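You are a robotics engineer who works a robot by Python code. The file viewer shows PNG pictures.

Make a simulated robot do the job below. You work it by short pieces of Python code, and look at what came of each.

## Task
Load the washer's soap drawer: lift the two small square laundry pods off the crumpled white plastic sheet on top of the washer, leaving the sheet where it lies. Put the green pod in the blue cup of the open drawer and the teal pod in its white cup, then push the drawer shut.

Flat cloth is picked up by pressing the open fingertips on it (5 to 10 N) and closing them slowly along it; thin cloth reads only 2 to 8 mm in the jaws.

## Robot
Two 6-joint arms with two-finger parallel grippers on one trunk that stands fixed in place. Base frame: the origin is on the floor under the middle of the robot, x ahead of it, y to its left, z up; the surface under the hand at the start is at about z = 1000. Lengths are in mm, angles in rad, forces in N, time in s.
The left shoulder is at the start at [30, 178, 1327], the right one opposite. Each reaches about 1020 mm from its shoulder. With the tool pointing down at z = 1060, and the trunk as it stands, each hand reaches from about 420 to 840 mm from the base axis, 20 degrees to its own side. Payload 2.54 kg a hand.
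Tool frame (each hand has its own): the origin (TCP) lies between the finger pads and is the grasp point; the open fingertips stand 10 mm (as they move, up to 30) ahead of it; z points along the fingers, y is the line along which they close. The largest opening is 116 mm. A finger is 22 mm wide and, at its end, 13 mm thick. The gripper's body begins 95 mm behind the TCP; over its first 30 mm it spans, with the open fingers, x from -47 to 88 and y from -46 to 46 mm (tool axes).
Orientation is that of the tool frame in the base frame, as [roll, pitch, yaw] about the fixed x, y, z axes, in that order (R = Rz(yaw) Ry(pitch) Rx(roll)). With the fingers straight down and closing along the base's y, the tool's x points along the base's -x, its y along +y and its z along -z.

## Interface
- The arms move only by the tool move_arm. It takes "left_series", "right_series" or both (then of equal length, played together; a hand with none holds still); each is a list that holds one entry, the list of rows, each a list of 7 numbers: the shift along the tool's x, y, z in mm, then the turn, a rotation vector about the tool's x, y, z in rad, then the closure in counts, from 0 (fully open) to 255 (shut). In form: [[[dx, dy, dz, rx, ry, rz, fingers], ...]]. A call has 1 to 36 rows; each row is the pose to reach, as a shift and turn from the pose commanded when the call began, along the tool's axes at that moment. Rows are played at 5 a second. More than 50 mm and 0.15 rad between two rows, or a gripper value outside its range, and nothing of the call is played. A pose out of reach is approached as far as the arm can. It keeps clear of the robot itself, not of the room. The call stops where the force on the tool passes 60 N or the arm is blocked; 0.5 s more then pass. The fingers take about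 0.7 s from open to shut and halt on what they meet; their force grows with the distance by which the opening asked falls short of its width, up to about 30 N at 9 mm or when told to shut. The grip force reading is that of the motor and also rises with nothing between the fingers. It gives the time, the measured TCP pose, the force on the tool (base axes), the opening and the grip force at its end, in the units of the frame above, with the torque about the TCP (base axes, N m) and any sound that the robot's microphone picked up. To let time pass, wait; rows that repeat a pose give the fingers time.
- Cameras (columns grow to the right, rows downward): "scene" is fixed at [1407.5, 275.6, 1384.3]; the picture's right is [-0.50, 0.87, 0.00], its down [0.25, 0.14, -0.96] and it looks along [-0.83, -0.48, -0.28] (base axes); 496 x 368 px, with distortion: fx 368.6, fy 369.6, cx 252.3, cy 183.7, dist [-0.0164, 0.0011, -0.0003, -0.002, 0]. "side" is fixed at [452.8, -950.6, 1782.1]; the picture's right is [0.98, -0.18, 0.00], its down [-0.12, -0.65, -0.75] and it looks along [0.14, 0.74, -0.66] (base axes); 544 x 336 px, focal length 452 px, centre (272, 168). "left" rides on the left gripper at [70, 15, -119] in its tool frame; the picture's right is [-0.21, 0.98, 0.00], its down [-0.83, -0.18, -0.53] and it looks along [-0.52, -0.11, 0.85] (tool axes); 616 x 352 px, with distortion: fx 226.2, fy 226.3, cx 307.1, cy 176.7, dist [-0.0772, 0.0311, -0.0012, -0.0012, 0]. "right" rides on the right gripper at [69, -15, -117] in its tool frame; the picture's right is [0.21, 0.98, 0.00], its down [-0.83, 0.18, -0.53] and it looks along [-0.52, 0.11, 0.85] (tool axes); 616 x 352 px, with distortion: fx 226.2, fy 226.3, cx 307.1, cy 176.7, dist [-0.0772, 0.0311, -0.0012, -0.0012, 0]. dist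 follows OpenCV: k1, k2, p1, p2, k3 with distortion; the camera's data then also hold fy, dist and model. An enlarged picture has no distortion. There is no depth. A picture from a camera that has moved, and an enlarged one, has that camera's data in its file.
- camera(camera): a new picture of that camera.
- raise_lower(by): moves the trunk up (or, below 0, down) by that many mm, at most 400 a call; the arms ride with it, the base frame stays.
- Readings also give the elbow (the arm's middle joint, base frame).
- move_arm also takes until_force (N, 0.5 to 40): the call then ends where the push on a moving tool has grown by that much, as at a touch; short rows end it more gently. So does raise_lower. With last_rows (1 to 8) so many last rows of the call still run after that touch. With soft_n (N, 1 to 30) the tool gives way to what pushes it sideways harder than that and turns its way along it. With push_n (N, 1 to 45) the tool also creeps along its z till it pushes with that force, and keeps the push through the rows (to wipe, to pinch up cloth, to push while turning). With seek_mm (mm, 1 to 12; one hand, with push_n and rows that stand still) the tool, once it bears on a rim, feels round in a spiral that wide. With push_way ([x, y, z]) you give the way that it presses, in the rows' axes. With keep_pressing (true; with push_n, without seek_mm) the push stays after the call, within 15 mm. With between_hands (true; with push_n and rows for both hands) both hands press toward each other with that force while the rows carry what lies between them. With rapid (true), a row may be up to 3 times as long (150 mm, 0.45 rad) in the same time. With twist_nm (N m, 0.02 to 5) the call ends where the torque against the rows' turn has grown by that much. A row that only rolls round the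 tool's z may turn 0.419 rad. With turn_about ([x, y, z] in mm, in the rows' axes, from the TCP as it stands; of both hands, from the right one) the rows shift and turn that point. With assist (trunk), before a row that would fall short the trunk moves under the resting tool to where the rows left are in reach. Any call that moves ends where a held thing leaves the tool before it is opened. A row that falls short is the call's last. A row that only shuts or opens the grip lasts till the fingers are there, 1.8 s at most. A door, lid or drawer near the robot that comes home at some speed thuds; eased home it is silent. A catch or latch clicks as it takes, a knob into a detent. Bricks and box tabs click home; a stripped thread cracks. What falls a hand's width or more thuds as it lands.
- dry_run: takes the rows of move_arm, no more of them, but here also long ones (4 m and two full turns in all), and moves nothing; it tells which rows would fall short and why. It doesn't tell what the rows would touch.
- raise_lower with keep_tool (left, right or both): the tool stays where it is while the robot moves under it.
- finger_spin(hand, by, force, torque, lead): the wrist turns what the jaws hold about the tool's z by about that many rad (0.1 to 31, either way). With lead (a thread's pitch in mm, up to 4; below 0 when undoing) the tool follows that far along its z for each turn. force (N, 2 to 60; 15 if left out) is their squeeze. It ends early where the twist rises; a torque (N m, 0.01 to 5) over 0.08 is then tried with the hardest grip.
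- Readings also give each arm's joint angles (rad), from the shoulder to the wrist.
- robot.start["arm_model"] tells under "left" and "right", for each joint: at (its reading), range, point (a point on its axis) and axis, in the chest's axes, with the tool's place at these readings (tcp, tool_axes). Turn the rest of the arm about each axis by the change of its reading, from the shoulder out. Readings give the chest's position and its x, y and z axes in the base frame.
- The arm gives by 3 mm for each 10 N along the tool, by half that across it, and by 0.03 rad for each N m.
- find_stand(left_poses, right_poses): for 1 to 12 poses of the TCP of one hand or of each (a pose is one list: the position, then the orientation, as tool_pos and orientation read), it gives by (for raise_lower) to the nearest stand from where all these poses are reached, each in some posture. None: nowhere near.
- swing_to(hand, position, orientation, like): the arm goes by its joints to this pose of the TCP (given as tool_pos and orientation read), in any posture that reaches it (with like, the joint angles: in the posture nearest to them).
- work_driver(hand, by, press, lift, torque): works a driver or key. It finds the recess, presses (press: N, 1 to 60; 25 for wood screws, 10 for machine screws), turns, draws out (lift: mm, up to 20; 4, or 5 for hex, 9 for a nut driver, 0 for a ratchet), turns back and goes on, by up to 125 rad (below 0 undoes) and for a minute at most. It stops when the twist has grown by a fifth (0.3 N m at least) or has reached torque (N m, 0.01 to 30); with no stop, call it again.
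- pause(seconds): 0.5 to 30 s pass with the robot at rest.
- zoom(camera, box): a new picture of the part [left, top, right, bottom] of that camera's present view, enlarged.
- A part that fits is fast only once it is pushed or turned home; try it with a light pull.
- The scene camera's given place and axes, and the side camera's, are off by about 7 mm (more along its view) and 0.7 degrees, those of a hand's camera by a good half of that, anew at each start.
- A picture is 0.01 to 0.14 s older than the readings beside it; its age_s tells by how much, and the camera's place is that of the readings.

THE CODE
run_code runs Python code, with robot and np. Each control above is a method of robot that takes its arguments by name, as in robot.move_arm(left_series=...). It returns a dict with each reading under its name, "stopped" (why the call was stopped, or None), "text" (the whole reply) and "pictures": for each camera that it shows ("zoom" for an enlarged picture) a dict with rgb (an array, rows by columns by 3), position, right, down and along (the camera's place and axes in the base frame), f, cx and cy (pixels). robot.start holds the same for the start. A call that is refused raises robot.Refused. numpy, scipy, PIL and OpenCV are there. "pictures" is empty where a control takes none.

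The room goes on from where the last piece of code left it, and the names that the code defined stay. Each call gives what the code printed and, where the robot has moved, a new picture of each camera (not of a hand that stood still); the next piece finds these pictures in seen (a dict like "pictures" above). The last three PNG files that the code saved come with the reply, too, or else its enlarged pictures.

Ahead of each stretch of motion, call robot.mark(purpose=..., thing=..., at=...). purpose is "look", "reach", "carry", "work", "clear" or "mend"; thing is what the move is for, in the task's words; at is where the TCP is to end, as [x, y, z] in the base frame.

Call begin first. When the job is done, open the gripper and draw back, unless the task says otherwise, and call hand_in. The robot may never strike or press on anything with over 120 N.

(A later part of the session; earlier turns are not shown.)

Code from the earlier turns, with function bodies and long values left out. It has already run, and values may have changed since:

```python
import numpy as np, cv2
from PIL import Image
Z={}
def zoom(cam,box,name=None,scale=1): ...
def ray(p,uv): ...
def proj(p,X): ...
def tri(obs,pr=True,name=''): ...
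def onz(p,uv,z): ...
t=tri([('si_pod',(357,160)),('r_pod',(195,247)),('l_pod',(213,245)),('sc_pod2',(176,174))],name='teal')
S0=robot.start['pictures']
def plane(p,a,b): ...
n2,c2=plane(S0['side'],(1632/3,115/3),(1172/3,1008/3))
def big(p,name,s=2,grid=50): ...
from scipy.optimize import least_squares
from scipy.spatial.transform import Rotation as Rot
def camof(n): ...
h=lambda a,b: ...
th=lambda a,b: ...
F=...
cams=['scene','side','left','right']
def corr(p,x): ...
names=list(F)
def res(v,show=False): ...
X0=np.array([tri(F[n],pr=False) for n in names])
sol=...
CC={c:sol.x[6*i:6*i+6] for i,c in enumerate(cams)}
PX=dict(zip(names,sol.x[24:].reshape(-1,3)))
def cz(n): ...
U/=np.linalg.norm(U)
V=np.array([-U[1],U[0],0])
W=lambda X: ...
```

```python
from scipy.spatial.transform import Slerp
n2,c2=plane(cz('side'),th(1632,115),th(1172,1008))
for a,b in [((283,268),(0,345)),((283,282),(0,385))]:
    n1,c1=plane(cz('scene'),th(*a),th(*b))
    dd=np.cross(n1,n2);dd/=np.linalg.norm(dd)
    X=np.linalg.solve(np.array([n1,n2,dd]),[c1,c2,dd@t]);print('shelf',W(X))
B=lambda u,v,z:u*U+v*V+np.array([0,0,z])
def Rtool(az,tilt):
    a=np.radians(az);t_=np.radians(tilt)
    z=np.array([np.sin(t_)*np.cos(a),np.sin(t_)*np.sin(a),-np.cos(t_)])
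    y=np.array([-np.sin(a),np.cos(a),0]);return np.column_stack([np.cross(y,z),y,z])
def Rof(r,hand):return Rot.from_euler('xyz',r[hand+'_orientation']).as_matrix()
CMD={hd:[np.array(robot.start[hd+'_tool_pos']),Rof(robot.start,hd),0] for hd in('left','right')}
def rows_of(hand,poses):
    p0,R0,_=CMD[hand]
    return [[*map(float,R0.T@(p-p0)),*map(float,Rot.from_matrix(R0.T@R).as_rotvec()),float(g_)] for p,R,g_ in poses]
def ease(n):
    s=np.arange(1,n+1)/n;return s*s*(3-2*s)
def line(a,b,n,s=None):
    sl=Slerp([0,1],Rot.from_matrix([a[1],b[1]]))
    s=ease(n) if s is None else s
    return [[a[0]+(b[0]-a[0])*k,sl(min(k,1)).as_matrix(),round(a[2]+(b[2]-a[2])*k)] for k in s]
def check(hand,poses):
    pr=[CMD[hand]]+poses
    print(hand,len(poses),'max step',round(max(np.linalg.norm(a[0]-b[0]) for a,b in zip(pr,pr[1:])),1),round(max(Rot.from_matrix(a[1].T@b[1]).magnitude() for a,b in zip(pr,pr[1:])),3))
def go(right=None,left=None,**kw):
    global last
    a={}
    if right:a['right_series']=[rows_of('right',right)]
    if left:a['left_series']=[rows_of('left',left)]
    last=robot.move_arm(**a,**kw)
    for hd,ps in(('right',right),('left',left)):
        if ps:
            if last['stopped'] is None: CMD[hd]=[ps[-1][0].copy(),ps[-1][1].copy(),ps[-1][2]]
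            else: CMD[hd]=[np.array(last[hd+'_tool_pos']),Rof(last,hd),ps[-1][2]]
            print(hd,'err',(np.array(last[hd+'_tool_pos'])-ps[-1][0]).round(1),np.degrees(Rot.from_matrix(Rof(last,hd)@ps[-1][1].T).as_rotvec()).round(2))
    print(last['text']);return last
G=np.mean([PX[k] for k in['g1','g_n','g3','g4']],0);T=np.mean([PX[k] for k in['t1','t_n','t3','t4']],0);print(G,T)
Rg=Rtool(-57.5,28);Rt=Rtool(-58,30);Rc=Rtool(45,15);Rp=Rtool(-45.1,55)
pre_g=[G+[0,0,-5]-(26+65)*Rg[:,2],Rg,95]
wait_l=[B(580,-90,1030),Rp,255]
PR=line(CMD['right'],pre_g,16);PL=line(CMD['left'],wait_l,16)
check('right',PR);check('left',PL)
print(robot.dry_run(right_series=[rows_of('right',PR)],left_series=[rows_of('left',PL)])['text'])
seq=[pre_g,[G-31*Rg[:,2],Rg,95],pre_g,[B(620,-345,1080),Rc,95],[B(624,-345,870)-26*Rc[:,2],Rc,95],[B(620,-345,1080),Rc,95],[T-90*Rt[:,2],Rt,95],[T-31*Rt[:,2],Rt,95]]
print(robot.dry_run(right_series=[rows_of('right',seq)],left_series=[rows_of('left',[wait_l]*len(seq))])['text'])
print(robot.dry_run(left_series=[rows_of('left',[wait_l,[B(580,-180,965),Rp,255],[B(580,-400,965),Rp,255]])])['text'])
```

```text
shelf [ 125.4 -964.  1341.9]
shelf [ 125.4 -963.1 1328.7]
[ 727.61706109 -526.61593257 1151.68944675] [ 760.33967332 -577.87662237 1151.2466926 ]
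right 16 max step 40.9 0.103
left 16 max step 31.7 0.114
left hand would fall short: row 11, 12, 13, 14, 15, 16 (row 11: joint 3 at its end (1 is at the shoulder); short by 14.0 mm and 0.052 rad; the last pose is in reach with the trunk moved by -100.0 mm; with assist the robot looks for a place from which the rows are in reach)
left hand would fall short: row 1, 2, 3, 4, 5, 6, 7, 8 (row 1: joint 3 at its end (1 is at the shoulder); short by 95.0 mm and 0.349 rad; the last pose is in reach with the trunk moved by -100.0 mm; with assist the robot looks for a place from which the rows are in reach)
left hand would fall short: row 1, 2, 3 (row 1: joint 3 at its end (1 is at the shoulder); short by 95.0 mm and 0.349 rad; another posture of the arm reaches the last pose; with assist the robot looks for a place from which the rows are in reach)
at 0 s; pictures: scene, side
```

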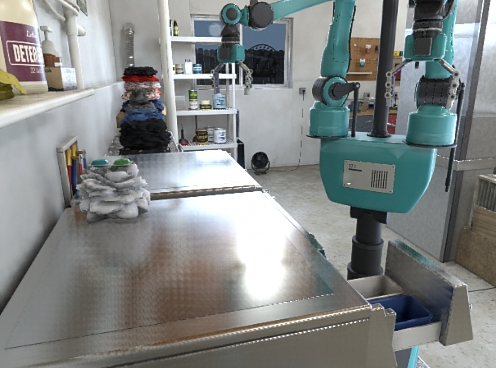

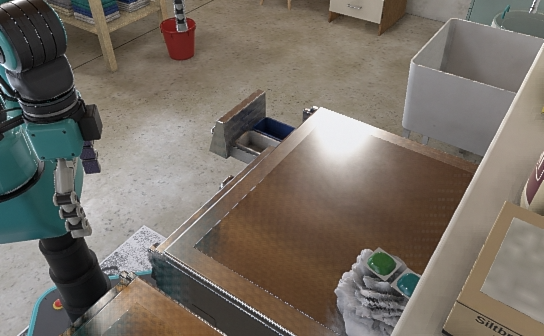

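```python
print('R',robot.dry_run(right_series=[rows_of('right',seq)])['text'])
for az in[-45,-25]:
  for tl in [15,25,35,45]:
    R_=Rtool(az,tl)
    ps=[[B(580,-90,1080),R_,255]]+[[B(580,v,955)-30*R_[:,2],R_,255] for v in(-170,-220,-320,-420)]
    print(az,tl,robot.dry_run(left_series=[rows_of('left',ps)])['text'])
for az in[45,20]:
  for tl in [0,15,25]:
    R_=Rtool(az,tl)
    ps=[[B(535,-345,1080),R_,255],[B(560,-170,1060),R_,255]]+[[B(560,v,945)-30*R_[:,2],R_,255] for v in(-170,-220,-320,-420)]
    print('right',az,tl,robot.dry_run(right_series=[rows_of('right',ps)])['text'])
```

```text
R every row is in reach
-45 15 every row is in reach
-45 25 left hand would fall short: row 2 (row 2: joint 3 at its end (1 is at the shoulder); short by 18.0 mm and 0.0 rad; another posture of the arm reaches the last pose; with assist the robot looks for a place from which the rows are in reach)
-45 35 left hand would fall short: row 2, 3, 4 (row 2: joint 3 at its end (1 is at the shoulder); short by 70.0 mm and 0.0 rad; another posture of the arm reaches the last pose; with assist the robot looks for a place from which the rows are in reach)
-45 45 left hand would fall short: row 2, 3, 4, 5 (row 2: joint 3 at its end (1 is at the shoulder); short by 111.0 mm and 0.0 rad; another posture of the arm reaches the last pose; with assist the robot looks for a place from which the rows are in reach)
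-25 15 every row is in reach
-25 25 left hand would fall short: row 2, 3 (row 2: joint 3 at its end (1 is at the shoulder); short by 76.0 mm and 0.0 rad; another posture of the arm reaches the last pose; with assist the robot looks for a place from which the rows are in reach)
-25 35 left hand would fall short: row 1, 2, 3, 4, 5 (row 1: joint 3 at its end (1 is at the shoulder); short by 8.0 mm and 0.017 rad; another posture of the arm reaches the last pose; with assist the robot looks for a place from which the rows are in reach)
-25 45 left hand would fall short: row 1, 2, 3, 4, 5 (row 1: joint 3 at its end (1 is at the shoulder); short by 46.0 mm and 0.14 rad; another posture of the arm reaches the last pose; with assist the robot looks for a place from which the rows are in reach)
right 45 0 right hand would fall short: row 2, 3, 4, 5 (row 2: the arm would meet the other arm; short by 163.0 mm and 0.0 rad; another posture of the arm reaches the last pose; with assist the robot looks for a place from which the rows are in reach)
right 45 15 right hand would fall short: row 2, 3, 4, 5 (row 2: the arm would meet the other arm; short by 150.0 mm and 0.0 rad; another posture of the arm reaches the last pose; with assist the robot looks for a place from which the rows are in reach)
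right 45 25 right hand would fall short: row 2, 3, 4, 5 (row 2: the arm would meet the other arm; short by 138.0 mm and 0.0 rad; another posture of the arm reaches the last pose; with assist the robot looks for a place from which the rows are in reach)
right 20 0 right hand would fall short: row 2, 3, 4, 5 (row 2: the arm would meet the other arm; short by 163.0 mm and 0.0 rad; another posture of the arm reaches the last pose; with assist the robot looks for a place from which the rows are in reach)
right 20 15 right hand would fall short: row 2, 3, 4, 5 (row 2: the arm would meet the other arm; short by 177.0 mm and 0.0 rad; another posture of the arm reaches the last pose; with assist the robot looks for a place from which the rows are in reach)
right 20 25 right hand would fall short: row 1, 2, 3, 4, 5 (row 1: the arm would meet the other arm; short by 12.0 mm and 0.017 rad; another posture of the arm reaches the last pose; with assist the robot looks for a place from which the rows are in reach)
at 0 s; pictures: scene, side
```

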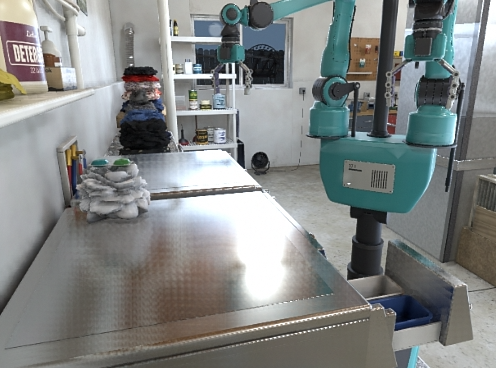

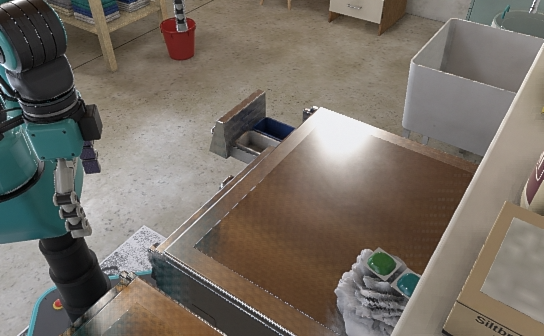

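```python
Rp=Rtool(-45.1,15)
wait_l=[B(590,-70,1190),Rp,255]
PR=line(CMD['right'],pre_g,16);PL=line(CMD['left'],wait_l,16)
check('right',PR);check('left',PL)
d1=robot.dry_run(right_series=[rows_of('right',PR)],left_series=[rows_of('left',PL)])['text'];print(d1)
d2=robot.dry_run(right_series=[rows_of('right',seq)],left_series=[rows_of('left',[wait_l]*len(seq))])['text'];print(d2)
if 'every row' in d1 and 'every row' in d2:
    robot.mark(purpose='reach',thing='green pod',at=pre_g[0].round(0).tolist())
    go(right=PR,left=PL)
```

```text
right 16 max step 40.9 0.103
left 16 max step 22.1 0.077
every row is in reach
every row is in reach
right err [-1.3 -0.5  1.6] [-0.13  0.07  0.04]
left err [-1.6 -0.1  1.8] [ 0.05  0.02 -0.02]
t: 4.9
left_tool_pos: [465.7, 366.8, 1191.8]
left_orientation: [-3.142, 0.261, 2.354]
left_ft_force: [0.9, 0.2, 0.3]
left_torque: [-0.01, 0.01, 0.0]
left_width: 0.0
left_finger_force: 24.4
left_joint angles: [0.546, 0.346, 0.0, 2.353, 0.257, 1.506, -1.342]
left_elbow: [130.0, 241.2, 1659.8]
right_tool_pos: [703.4, -491.1, 1228.6]
right_orientation: [-3.139, 0.49, 2.14]
right_ft_force: [-0.2, 0.1, 0.0]
right_torque: [-0.01, 0.01, 0.02]
right_width: 72.7
right_finger_force: 0.0
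right_joint angles: [0.34, 0.771, 0.0, 1.993, -0.316, 1.189, 0.723]
right_elbow: [262.6, -259.8, 1579.0]
left joints allow a turn about the tool's z of: [1.571, -4.189]
right joints allow a turn about the tool's z of: [2.269, -3.665]
trunk travel left (down, up): [-375.0, 165.0]
chest position: [3.9, 0.4, 1326.1]
chest axes: [[1.0, 0.0, -0.0029], [0.0, 1.0, 0.0001], [0.0029, -0.0001, 1.0]]
at 5 s; pictures: scene, right, left, side
```

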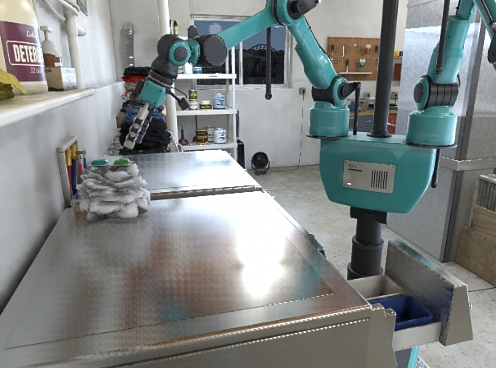

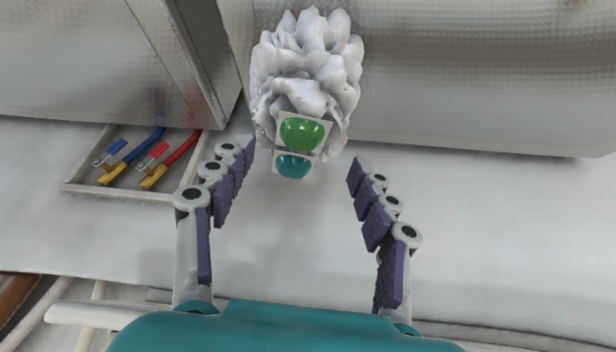

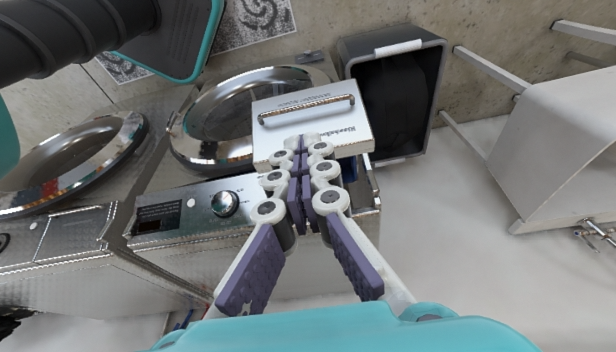

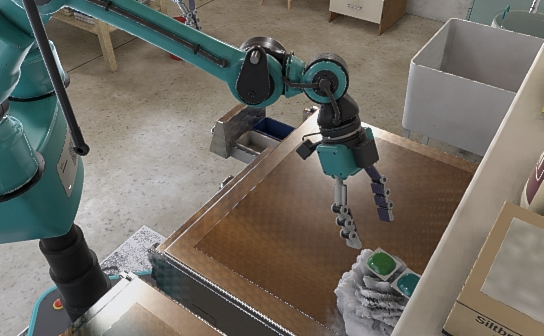

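```python
r1=last
Z['r_1full']=seen['right'];Z['l_1full']=seen['left']
big(zoom('right',[230,95,380,200],'r_1'),'a.png')
big(zoom('side',[320,195,430,295],'si_1'),'b.png')
big(zoom('scene',[80,100,170,180],'sc_1'),'c.png')
```

```text
at 5 s; pictures: a.png, b.png, c.png
```

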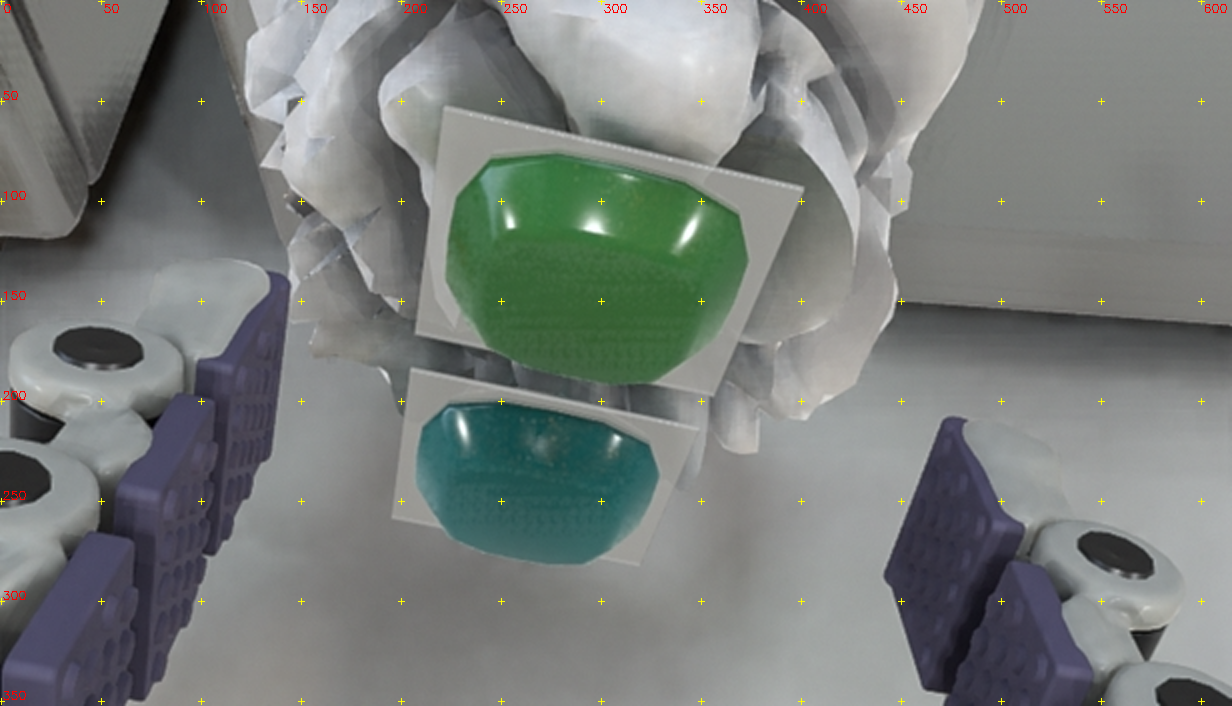

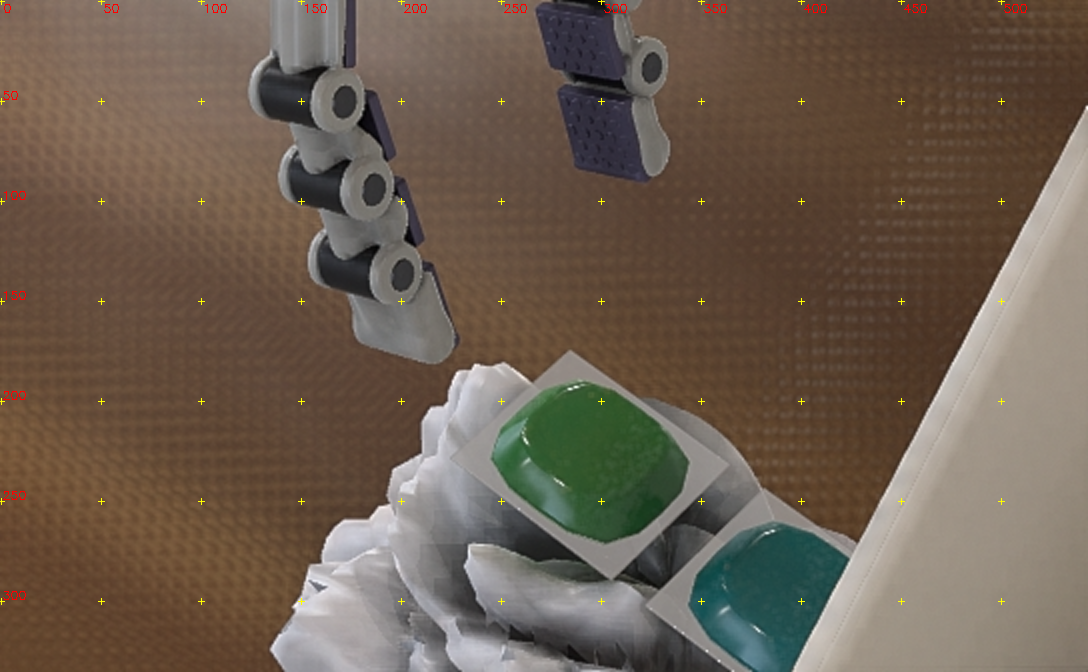

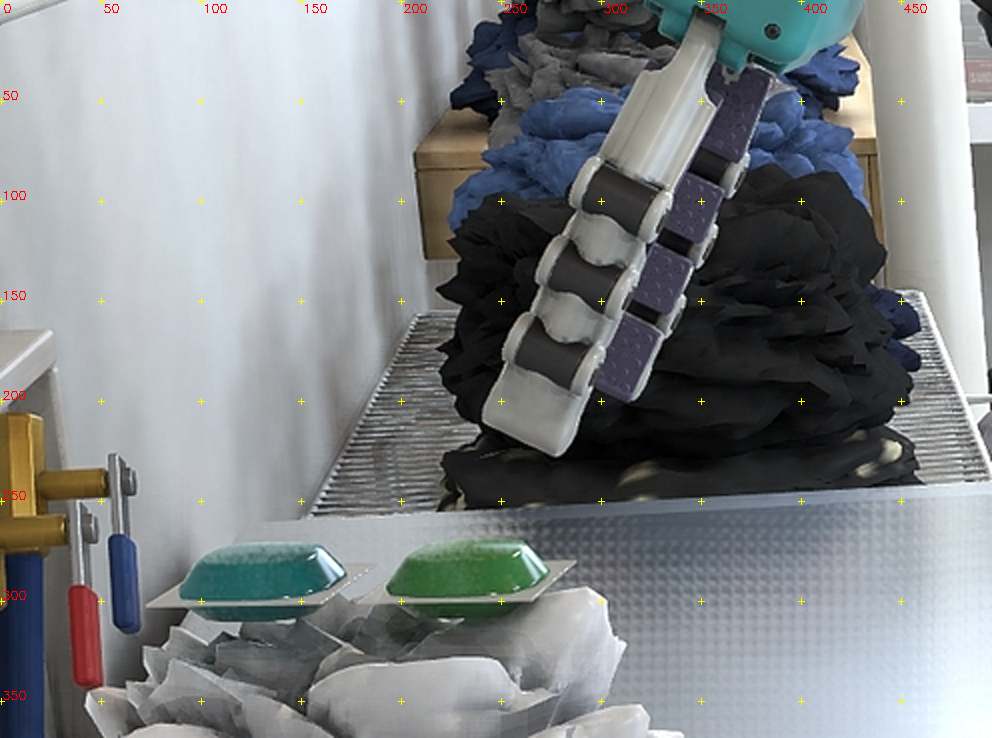

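```python
POSE={}  # picture name -> (hand pos, R)
def regpose(names_,r,hand):
    for n in names_:POSE[n]=(np.array(r[hand+'_tool_pos']),Rof(r,hand))
regpose([n for n in Z if camof(n)=='right' and '_1' not in n],robot.start,'right')
regpose([n for n in Z if camof(n)=='left' and '_1' not in n],robot.start,'left')
regpose(['r_1','r_1full'],r1,'right');regpose(['l_1full'],r1,'left')
def corr2(n,x):
    p=Z[n]
    if n in POSE:
        R=POSE[n][1];x=np.r_[R@x[:3],R@x[3:]]
    return corr(p,x)
for k,q in dict(g3=(415,334),g_n=(444,106),g1=(804,188),g4=(712,396),t_n=(412,367),t1=(700,428),t4=(640,566),t3=(392,518)).items():
    F[k]=[o for o in F[k] if o[0]!='r_1']+[('r_1',h(*q))]
for k,q in dict(g1=(570,350),g_n=(449,457),g3=(611,579),g4=(729,464),t_n=(646,607)).items():
    F[k]=[o for o in F[k] if o[0]not in('si_1','si_pod')]+[('si_1',h(*q))]
F['g4']=[o for o in F['g4'] if o[0]!='sc_pod2']
TIP=[('r_1',h(946,418),1,1),('r_1',h(885,578),-1,1),('r_1',h(289,281),1,-1),('r_1',h(271,456),-1,-1),
('si_1',h(574,166),1,1),('si_1',h(646,181),-1,1),('si_1',h(459,345),-1,-1),('sc_1',h(631,403),1,-1)]
p1,R1=POSE['r_1']
def res2(v,show=False):
    C={c:v[6*i:6*i+6] for i,c in enumerate(cams)};tp=v[24:27];X=v[27:].reshape(-1,3);r=[]
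    PC={}
    def e_(pn,uv,x):
        if pn not in PC:PC[pn]=corr2(pn,C[camof(pn)])
        o,d=ray(PC[pn],uv);return (x-o)-d*(d@(x-o))
    for n,x in zip(names,X):
        rr=[]
        for pn,uv in F[n]:
            e=e_(pn,uv,x);r+=list(e/(0.4 if pn in('r_1','r_2','r_3') else 1.0));rr.append(round(float(np.linalg.norm(e)),1))
        if show:print(n,x.round(1),rr)
    for pn,uv,sx,sy in TIP:
        e=e_(pn,uv,p1+R1@np.array([sx*tp[0],sy*tp[1],tp[2]]));r+=list(e/0.6)
        if show:print('tip',pn,round(float(np.linalg.norm(e)),1))
    r+=[(tp[0]-10.3)/1,(tp[1]-36.4)/1]
    for c in cams:
        s=1 if c in('scene','side') else .55
        r+=list(C[c][:3]/(5*s))+list(C[c][3:]/(0.008*s))
    return np.array(r)
def fit():
    global CC,PX,tp,names
    names=list(F)
    X0=np.array([PX[n] if n in PX else tri(F[n],pr=False) for n in names])
    s=least_squares(res2,np.r_[np.zeros(24),[10.3,36.4,22],X0.ravel()],loss='soft_l1',x_scale=np.r_[np.tile([1,1,1,.001,.001,.001],4),np.ones(3+X0.size)])
    res2(s.x,True);CC={c:s.x[6*i:6*i+6] for i,c in enumerate(cams)};tp=s.x[24:27];PX=dict(zip(names,s.x[27:].reshape(-1,3)))
    for c in cams:print(c,CC[c][:3].round(1),np.degrees(CC[c][3:]).round(2))
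    print('tip',tp)
fit()
def cz(n):return corr2(n,CC[camof(n)])
G=np.mean([PX[k] for k in['g1','g_n','g3','g4']],0);T=np.mean([PX[k] for k in['t1','t_n','t3','t4']],0);print(G,T)
for a,b in[('g_n','g1'),('g3','g4'),('t_n','t1'),('t3','t4')]:
    d=PX[b]-PX[a];print(np.linalg.norm(d).round(1),np.degrees(np.arctan2(d[1],d[0])).round(1))
print('G in tool',R1.T@(G-p1))
```

```text
A [517.4 147.8 988.8] [0.8, 1.4, 0.7, 1.1]
B [669.6 298.2 990.1] [1.2, 0.2, 0.5, 0.9]
C [498.6 166.9 989.8] [1.4, 0.7, 0.5, 2.2]
D [651.1 318.9 989.1] [0.4, 0.3, 1.2, 0.8]
E [465.6 197.9 852.2] [0.3, 0.3]
F [516.7 144.5 854.3] [0.1, 0.1]
Wc [819.7 171.2 996.3] [0.9, 0.5, 0.4]
Ri+ [818.9 105.  998.2] [1.1, 1.1]
Ri- [ 404.1 -307.6 1000. ] [0.7, 1.2, 1.6]
g1 [ 734.2 -496.  1152.1] [0.4, 0.2, 0.4, 0.1, 0.6]
g_n [ 692.1 -522.5 1152.4] [0.3, 0.4, 0.4, 0.1, 0.4]
g3 [ 718.9 -564.1 1152.7] [0.3, 0.3, 0.1, 0.2]
g4 [ 760.4 -537.5 1153.1] [2.7, 0.2, 0.2]
t_n [ 724.6 -572.9 1151.9] [0.1, 1.0, 0.1, 0.1]
t3 [ 751.5 -614.9 1152.1] [0.6, 0.2, 0.1]
t4 [ 793.5 -588.3 1151.9] [0.6, 0.1, 0.1]
t1 [ 766.9 -546.7 1151.6] [0.3, 0.8, 0.4, 0.1]
tip r_1 0.2
tip r_1 0.1
tip r_1 0.4
tip r_1 0.5
tip si_1 0.4
tip si_1 0.5
tip si_1 0.8
tip sc_1 0.5
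scene [-3.7 -4.2 -6.6] [-0.4   0.14 -0.03]
side [ 6.7 -2.8  0.8] [-0.06  0.18  0.02]
left [-8.8 -0.7  2.2] [-0.31 -0.1   0.28]
right [ 6.5 -0.8 -5.6] [-0.15  0.15 -0.58]
tip [11.03718323 36.83869395 27.25037929]
[ 726.41490709 -530.01811018 1152.57339242] [ 759.1587425  -580.70305262 1151.89842414]
49.7 32.2
49.3 32.8
49.7 31.8
49.7 32.3
G in tool [-4.08905245 -1.36014749 88.35032517]
at 5 s; pictures: none, as the robot has not moved
```

```python
cnt=lambda w:int(round((116.2-w)/0.457))
def off(hand):return np.array(last[hand+'_tool_pos'])-CMD[hand][0]
Rg=Rtool(-57.5,28)
gp=G-24.6*Rg[:,2]
tgt=[gp-off('right'),Rg,cnt(63)]
P=line(CMD['right'],tgt,7);check('right',P)
robot.mark(purpose='reach',thing='green pod',at=gp.round(0).tolist())
go(right=P,until_force=4)
print(gp)
big(zoom('right',[230,130,380,235],'r_2'),'a.png')
big(zoom('side',[335,225,425,300],'si_2'),'b.png')
big(zoom('scene',[85,135,155,190],'sc_2'),'c.png')
r2=last
```

```text
right 7 max step 13.6 0.0
right err [-4.   1.8  2.3] [ 0.28 -0.04  0.04]
t: 8.4
left_tool_pos: [465.9, 367.0, 1191.9]
left_orientation: [-3.142, 0.261, 2.354]
left_ft_force: [0.3, 0.0, 1.2]
left_torque: [0.01, 0.04, 0.0]
left_width: 0.0
left_finger_force: 24.5
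left_joint angles: [0.546, 0.346, 0.0, 2.353, 0.257, 1.506, -1.342]
left_elbow: [130.0, 241.2, 1659.8]
right_tool_pos: [717.5, -518.0, 1175.0]
right_orientation: [3.138, 0.485, 2.137]
right_ft_force: [-1.1, -0.1, -0.5]
right_torque: [0.0, 0.01, -0.01]
right_width: 63.4
right_finger_force: 0.0
right_joint angles: [0.374, 0.904, 0.0, 2.049, -0.297, 1.18, 0.688]
right_elbow: [288.5, -280.4, 1543.3]
right joints allow a turn about the tool's z of: [2.269, -3.665]
trunk travel left (down, up): [-375.0, 165.0]
chest position: [4.2, 0.3, 1326.0]
chest axes: [[1.0, 0.0, -0.0031], [0.0, 1.0, 0.0002], [0.0031, -0.0002, 1.0]]
stopped in row 7 (right hand): the force on the tool changed by as much as was asked; the commanded pose now lies on the row's line, as far along as the tool got
[ 720.20963368 -520.277782   1174.29390321]
at 8 s; pictures: scene, right, side, a.png, b.png, c.png
```

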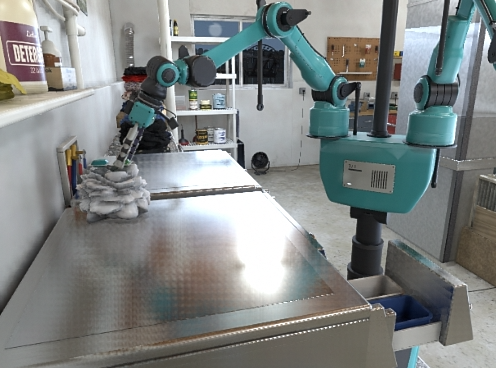

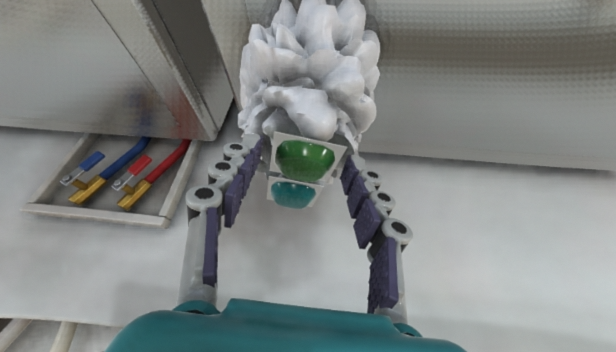

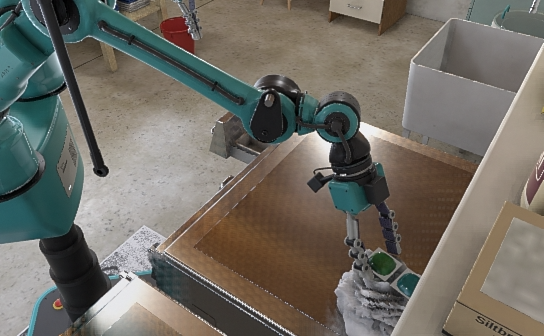

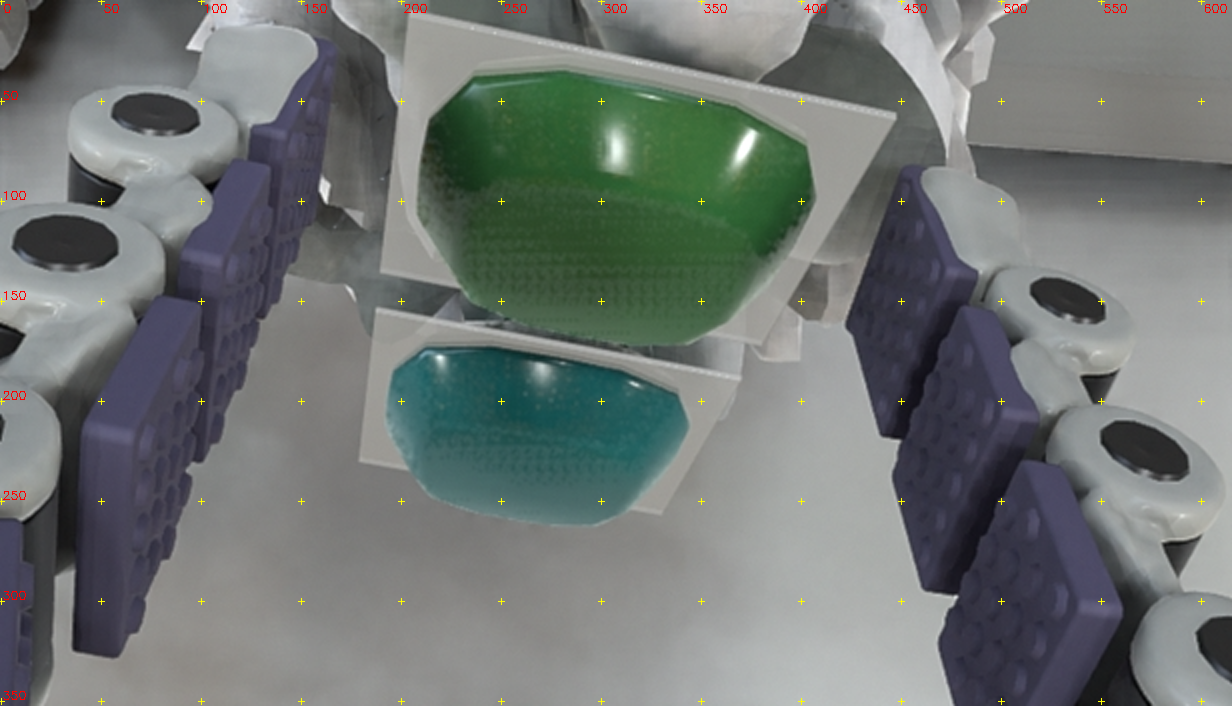

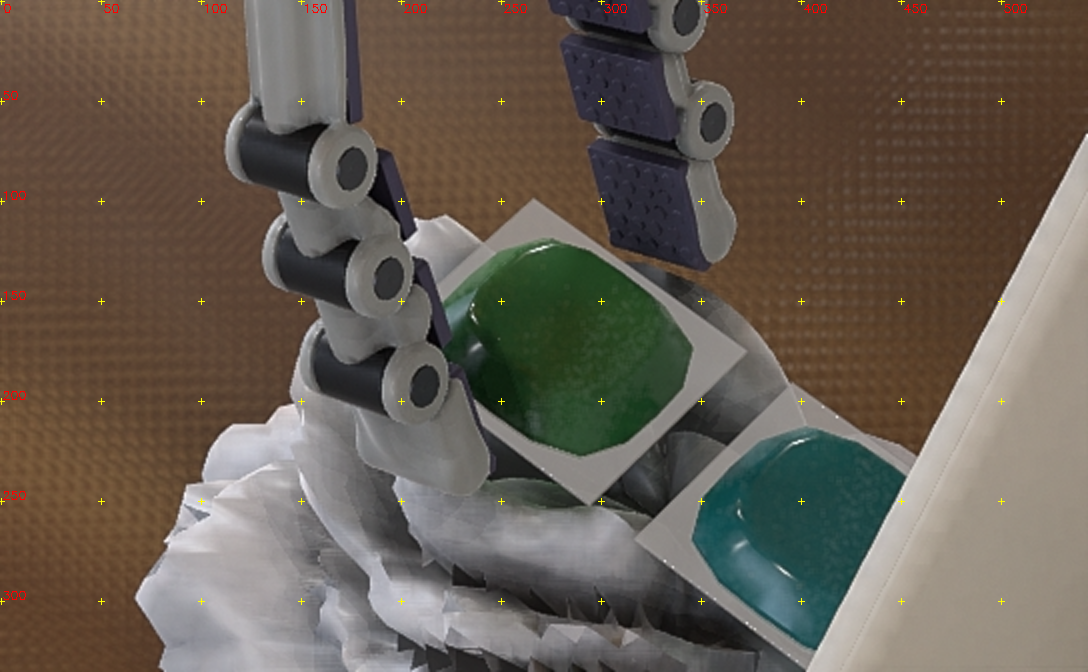

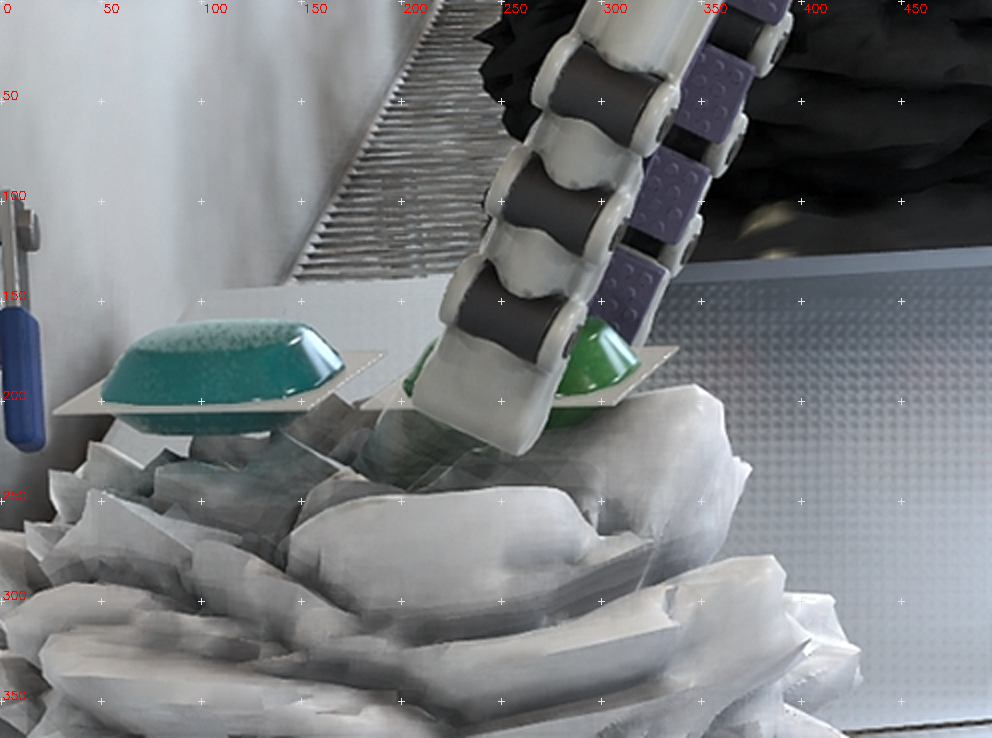

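```python
regpose(['r_2'],r2,'right');p2,R2=POSE['r_2']
c=cz('r_2')
for k,q in dict(g3=(381,272),g_n=(407,12),g1=(897,114),g4=(759,345),t_n=(376,308),t1=(741,378),t4=(660,514),t3=(360,461)).items():
    X=onz(c,h(*q),1152.3);print(k,X.round(1),(X-PX[k]).round(1),(R2.T@(X-p2)).round(1))
for q,sx in[((905,167),1),((846,324),-1),((335,46),1),((315,213),-1)]:
    o,d=ray(c,h(*q));o=R2.T@(o-p2);d=R2.T@d;X=o+d*(sx*11-o[0])/d[0];print('tip',X.round(1),(p2+R2@X).round(1))
print(R2.T@(G-p2))
```

```text
g3 [ 718.7 -568.  1152.3] [-0.3 -3.9 -0.4] [-27.3 -26.   40. ]
g_n [ 691.2 -525.9 1152.3] [-1.  -3.4 -0.1] [ 17.2 -26.5  16.5]
g1 [ 733.2 -498.3 1152.3] [-1.  -2.4  0.2] [17.8 23.8 16.4]
g4 [ 760.5 -541.2 1152.3] [ 0.2 -3.8 -0.8] [-27.2  23.7  40.1]
t_n [ 723.7 -576.  1152.3] [-1.  -3.1  0.4] [-35.7 -26.1  44.4]
t1 [ 765.9 -549.2 1152.3] [-1.  -2.5  0.7] [-35.7  23.9  44.6]
t4 [ 793.1 -591.8 1152.3] [-0.4 -3.4  0.4] [-80.4  24.   68.1]
t3 [ 751.3 -618.6 1152.3] [-0.2 -3.7  0.2] [-80.5 -25.7  68. ]
tip [11.  27.4 19.2] [ 740.2 -502.6 1152.9]
tip [-11.   28.2  22.1] [ 752.1 -519.7 1160.7]
tip [ 11.  -33.2  18.9] [ 689.1 -535.1 1153. ]
tip [-11.  -33.3  23.2] [ 700.5 -553.2 1159.5]
[-2.74816723  0.98049486 26.80204237]
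at 8 s; pictures: none, as the robot has not moved
```

```python
print(R1.T@(np.array(Z['r_1']['position'])-p1),R2.T@(np.array(Z['r_2']['position'])-p2))
rr=robot.camera(camera='right');print(rr['text'],[k for k in rr])
print(rr['pictures']['right']['position'],Z['r_2']['position'],r2['pictures']['right']['position'])
c=cz('r_1')
for q,sx in[((946,418),1),((885,578),-1),((289,281),1),((271,456),-1)]:
    o,d=ray(c,h(*q));o=R1.T@(o-p1);d=R1.T@d;X=o+d*(sx*11-o[0])/d[0];print('tip',X.round(1))
```

```text
[  70.6136325   -15.160634   -117.07403675] [  67.6070665   -16.83884612 -118.20519371]
taken ['stopped', 'text', 'taken', 'pictures']
Traceback (most recent call last):
  File "code16", line 4, in <module>
    print(rr['pictures']['right']['position'],Z['r_2']['position'],r2['pictures']['right']['position'])
                                                                   ~~~~~~~~~~~~~~^^^^^^^^^
KeyError: 'right'
at 8 s; pictures: none, as the robot has not moved
```

```python
def camR(p):return np.column_stack([p['right'],p['down'],p['along']])
MNT={}
for hd in('right','left'):
    p0=np.array(robot.start[hd+'_tool_pos']);R0=Rof(robot.start,hd);p=S0[hd]
    MNT[hd]=(R0.T@(np.array(p['position'])-p0),R0.T@camR(p));print(MNT[hd][0])
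def toolpose(p,hd):
    R=Rot.from_matrix(camR(p)@MNT[hd][1].T).as_matrix();return np.array(p['position'])-R@MNT[hd][0],R
for n,p in[('r_1',Z['r_1']),('r_1full',Z['r_1full']),('r_2',Z['r_2']),('seen',seen['right']),('now',rr['pictures']['right'])]:
    a,R=toolpose(p,'right');print(n,a.round(1),Rot.from_matrix(R).as_euler('xyz').round(4),p['age_s'])
print(p1,r1['right_orientation'],p2,r2['right_orientation'])
```

```text
[  68.85542145  -16.97966494 -117.75887192]
[  70.45044538   16.1707521  -120.05074562]
r_1 [ 704.5 -488.7 1226.9] [3.1414 0.4871 2.1403] 0.024
r_1full [ 704.5 -488.7 1226.9] [3.1414 0.4871 2.1403] 0.024
r_2 [ 718.2 -518.6 1176. ] [3.1392 0.4857 2.1393] 0.046
seen [ 718.2 -518.6 1176. ] [3.1392 0.4857 2.1393] 0.046
now [ 718.2 -518.6 1176. ] [3.1392 0.4857 2.1393] 0.046
[ 703.4 -491.1 1228.6] [-3.139, 0.49, 2.14] [ 717.5 -518.  1175. ] [3.138, 0.485, 2.137]
at 8 s; pictures: none, as the robot has not moved
```

```python
# fixed mount, as fitted at r_1
c1=cz('r_1');MT=R1.T@(c1['position']-p1);MR=R1.T@camR(c1);print(MT,MR.round(3))
def intool(p):
    q=dict(p);q['position']=MT;q['right'],q['down'],q['along']=MR.T;return q
SQ=np.array([[-1,-1,0],[1,-1,0],[1,1,0],[-1,1,0]])*24.8  # far-left, near-left, near-right, far-right
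def podpose(p,pts,up=None,X0=(0,0,30)):
    q=intool(p)
    def f(v):
        R=Rot.from_rotvec(v[3:]).as_matrix();r=[]
        for s,uv in zip(SQ,pts):
            if uv is not None:r+=list(proj(q,v[:3]+R@s)-np.array(uv))
        if up is not None:r+=list((R[:,2]+up)*300)
        return r
    s=least_squares(f,np.r_[X0,0,.49,0],x_scale=[1,1,1,.01,.01,.01]);return s.x[:3],Rot.from_rotvec(s.x[3:]).as_matrix(),np.abs(s.fun).max()
for nm,R_,pts in[('r_1',R1,[(415,334),(444,106),(804,188),(712,396)]),('r_2',R2,[(381,272),(407,12),(897,114),(759,345)]),('r_2',R2,[(360,461),(376,308),(741,378),(660,514)])]:
    X,R,e=podpose(Z[nm],[h(*q) for q in pts],up=R_[2]);print(nm,X.round(1),np.degrees(Rot.from_matrix(R).as_rotvec()).round(1),round(e,1))
q=intool(Z['r_2'])
for uv,sx in[((905,167),1),((846,324),-1),((335,46),1),((315,213),-1)]:
    o,d=ray(q,h(*uv));print('tip',(o+d*(sx*11-o[0])/d[0]).round(1))
# fixed cameras: tip corners by the side view, on the plane of the pad
for nm,uv in[('si_2',(612,246)),('si_2',(709,271))]:
    o,d=ray(cz(nm),h(*uv));n=R2[:,1];X=o+d*((G@n+32)-o@n)/(d@n);print(X.round(1),(R2.T@(X-G)).round(1))
```

```text
[  77.0791894   -15.94927237 -122.63668002] [[ 0.226 -0.827 -0.515]
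 [ 0.974  0.189  0.125]
 [-0.006 -0.53   0.848]]
r_1 [-4.  -1.4 88.2] [-0.1 28.  -0. ] 0.6
r_2 [-0.4  0.6 27.9] [ 0.1 27.8 -0.2] 1.2
r_2 [-53.5   0.9  56.6] [ 0.1 27.8 -0.1] 0.7
tip [11.  31.9 28.3]
tip [-11.   32.   29.3]
tip [ 11.  -32.   28.5]
tip [-11.  -32.   30.8]
[ 748.1 -504.5 1145.3] [12.2 32.   2. ]
[ 759.  -521.6 1156.6] [-11.   32.    1.4]
at 8 s; pictures: none, as the robot has not moved
```

```python
CMD['right']=[np.array([718.0,-518.3,1175.3]),Rg.copy(),cnt(63)]
robot.mark(purpose='reach',thing='green pod',at=[718,-518,1175])
go(right=[[CMD['right'][0],Rg,cnt(54)],[CMD['right'][0],Rg,cnt(45.5)],[CMD['right'][0],Rg,cnt(45.5)]])
big(zoom('right',[230,125,380,230],'r_3'),'a.png')
big(zoom('side',[335,225,425,300],'si_3'),'b.png')
big(zoom('scene',[85,135,155,190],'sc_3'),'c.png')
```

```text
right err [-0.1  1.5  1.4] [0.15 0.06 0.07]
t: 9.4
left_tool_pos: [465.3, 368.0, 1190.8]
left_orientation: [-3.142, 0.263, 2.354]
left_ft_force: [0.1, 0.1, -0.4]
left_mean force: [-0.26, 0.01, 0.02]
left_torque: [0.04, 0.01, -0.02]
left_width: 0.0
left_finger_force: 24.1
left_joint angles: [0.546, 0.346, 0.0, 2.353, 0.257, 1.506, -1.342]
left_elbow: [132.8, 241.0, 1660.4]
right_tool_pos: [717.9, -516.8, 1176.7]
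right_orientation: [3.141, 0.486, 2.139]
right_ft_force: [-0.8, 0.0, 3.0]
right_mean force: [-0.45, 0.19, 2.0]
right_torque: [0.01, 0.01, -0.06]
right_width: 45.8
right_finger_force: 0.0
right_joint angles: [0.372, 0.906, 0.0, 2.044, -0.3, 1.182, 0.689]
right_elbow: [287.1, -277.5, 1546.8]
right joints allow a turn about the tool's z of: [2.269, -3.665]
trunk travel left (down, up): [-375.0, 165.0]
chest position: [3.6, 0.7, 1326.1]
chest axes: [[1.0, 0.0, -0.0026], [0.0, 1.0, -0.0001], [0.0026, 0.0001, 1.0]]
at 9 s; pictures: scene, right, side, a.png, b.png, c.png
```

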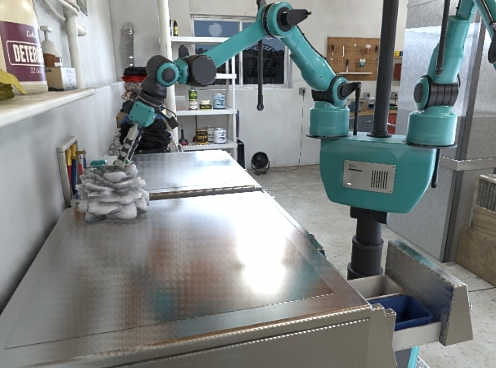

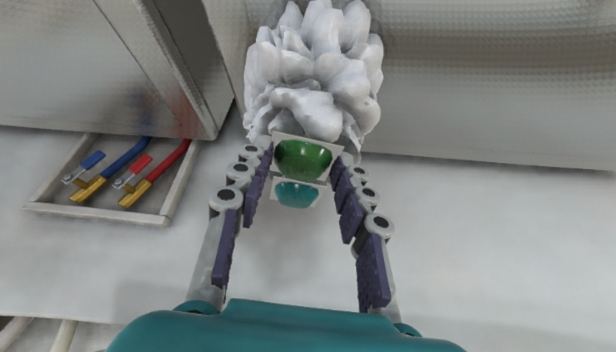

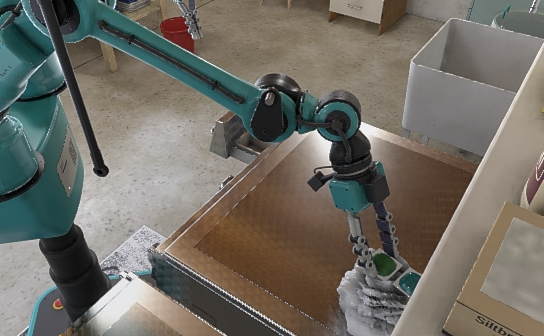

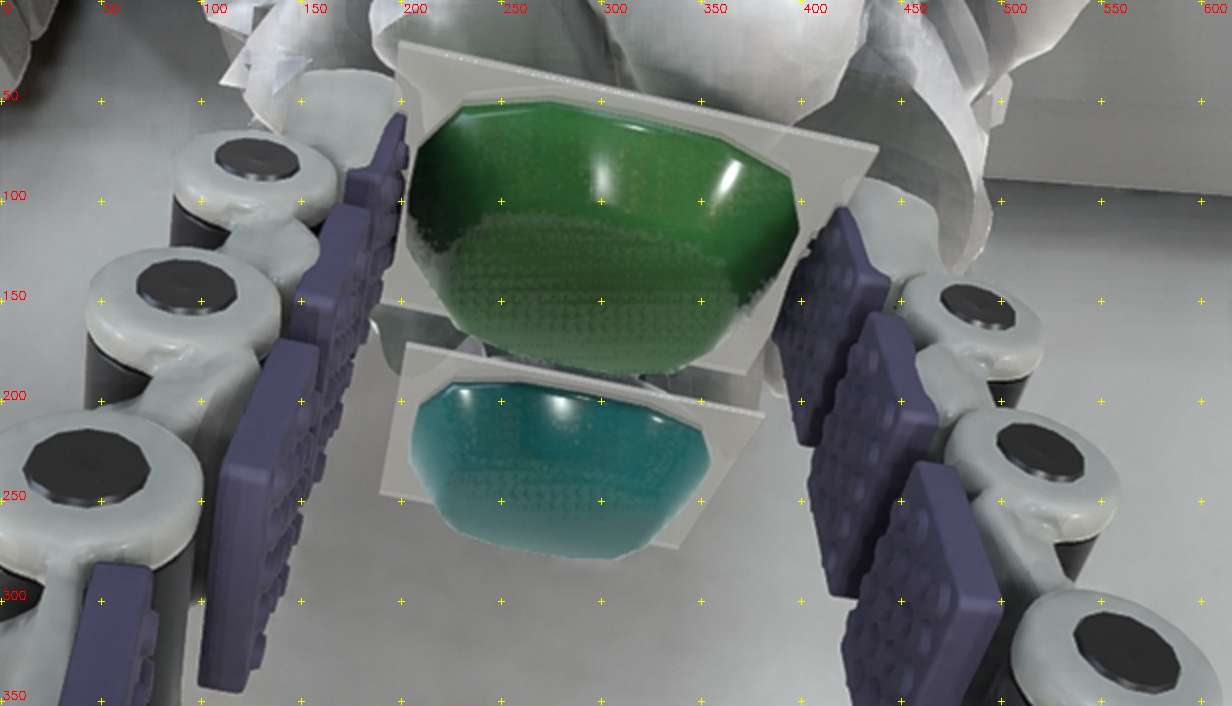

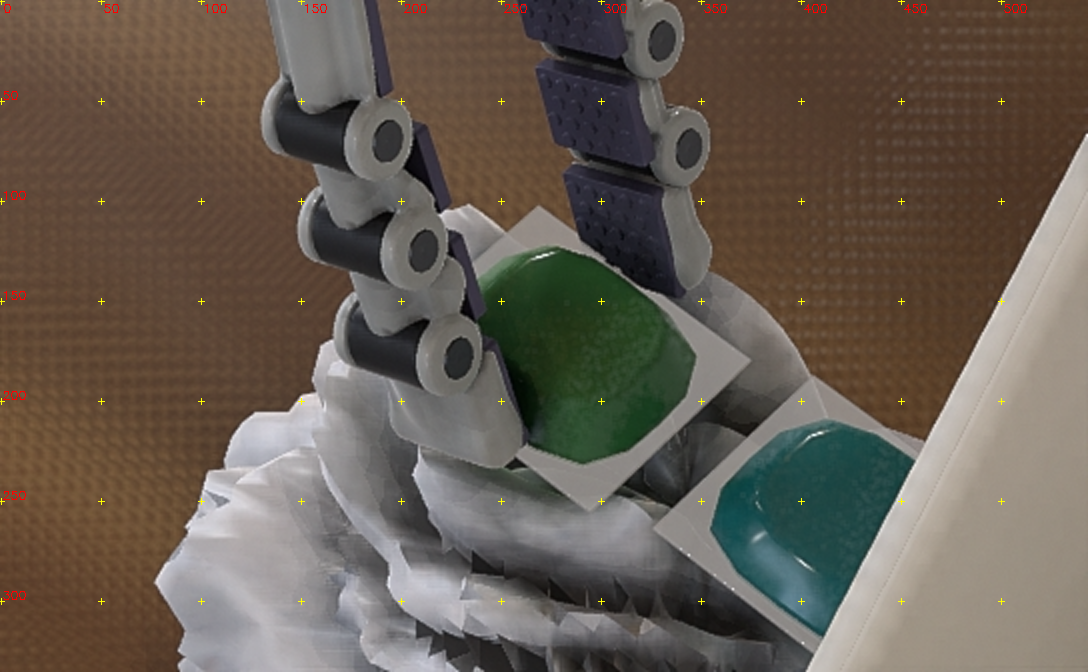

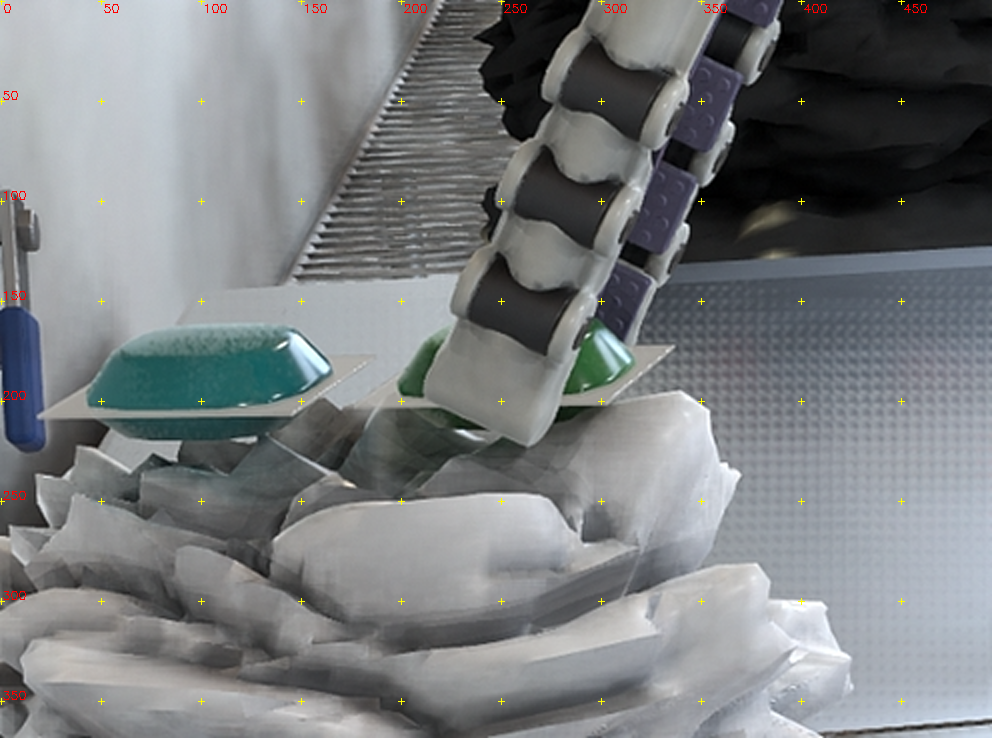

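```python
X,R,e=podpose(Z['r_3'],[None,h(399,41),h(879,148),h(742,374)],up=None);print(X.round(1),np.degrees(Rot.from_matrix(R).as_rotvec()).round(1),round(e,1))
X,R,e=podpose(Z['r_3'],[h(*q) for q in[(379,493),(406,342),(765,413),(678,549)]],up=R2[2]);print(X.round(1),np.degrees(Rot.from_matrix(R).as_rotvec()).round(1),round(e,1))
pp=CMD['right'][0]+[0,0,0.3]
go(right=[[pp,Rg,cnt(38.5)]]*2)
big(zoom('right',[230,125,380,230],'r_4'),'a.png')
big(zoom('side',[335,225,425,300],'si_4'),'b.png')
big(zoom('scene',[85,135,155,190],'sc_4'),'c.png')
```

```text
[-1.3 -1.  29.9] [ 0.6 27.7  0.9] 0.0
[-53.7   4.3  57.9] [ 0.3 27.7  0.7] 0.9
right err [0.2 1.5 1.2] [0.15 0.06 0.07]
t: 10.4
left_tool_pos: [465.4, 368.0, 1190.8]
left_orientation: [-3.142, 0.263, 2.354]
left_ft_force: [-0.6, -0.6, -0.3]
left_torque: [0.01, -0.01, 0.02]
left_width: 0.0
left_finger_force: 25.2
left_joint angles: [0.546, 0.346, 0.0, 2.353, 0.257, 1.506, -1.342]
left_elbow: [132.4, 240.1, 1662.9]
right_tool_pos: [718.2, -516.8, 1176.8]
right_orientation: [3.141, 0.486, 2.139]
right_ft_force: [-0.3, 0.2, 2.5]
right_torque: [0.02, 0.0, 0.01]
right_width: 44.1
right_finger_force: 13.3
right_joint angles: [0.372, 0.906, 0.0, 2.042, -0.3, 1.182, 0.689]
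right_elbow: [287.1, -277.5, 1546.8]
right joints allow a turn about the tool's z of: [2.269, -3.665]
trunk travel left (down, up): [-375.0, 165.0]
chest position: [3.8, 0.7, 1326.1]
chest axes: [[1.0, 0.0, -0.0028], [0.0, 1.0, -0.0001], [0.0028, 0.0001, 1.0]]
at 10 s; pictures: scene, side, a.png, b.png, c.png
```

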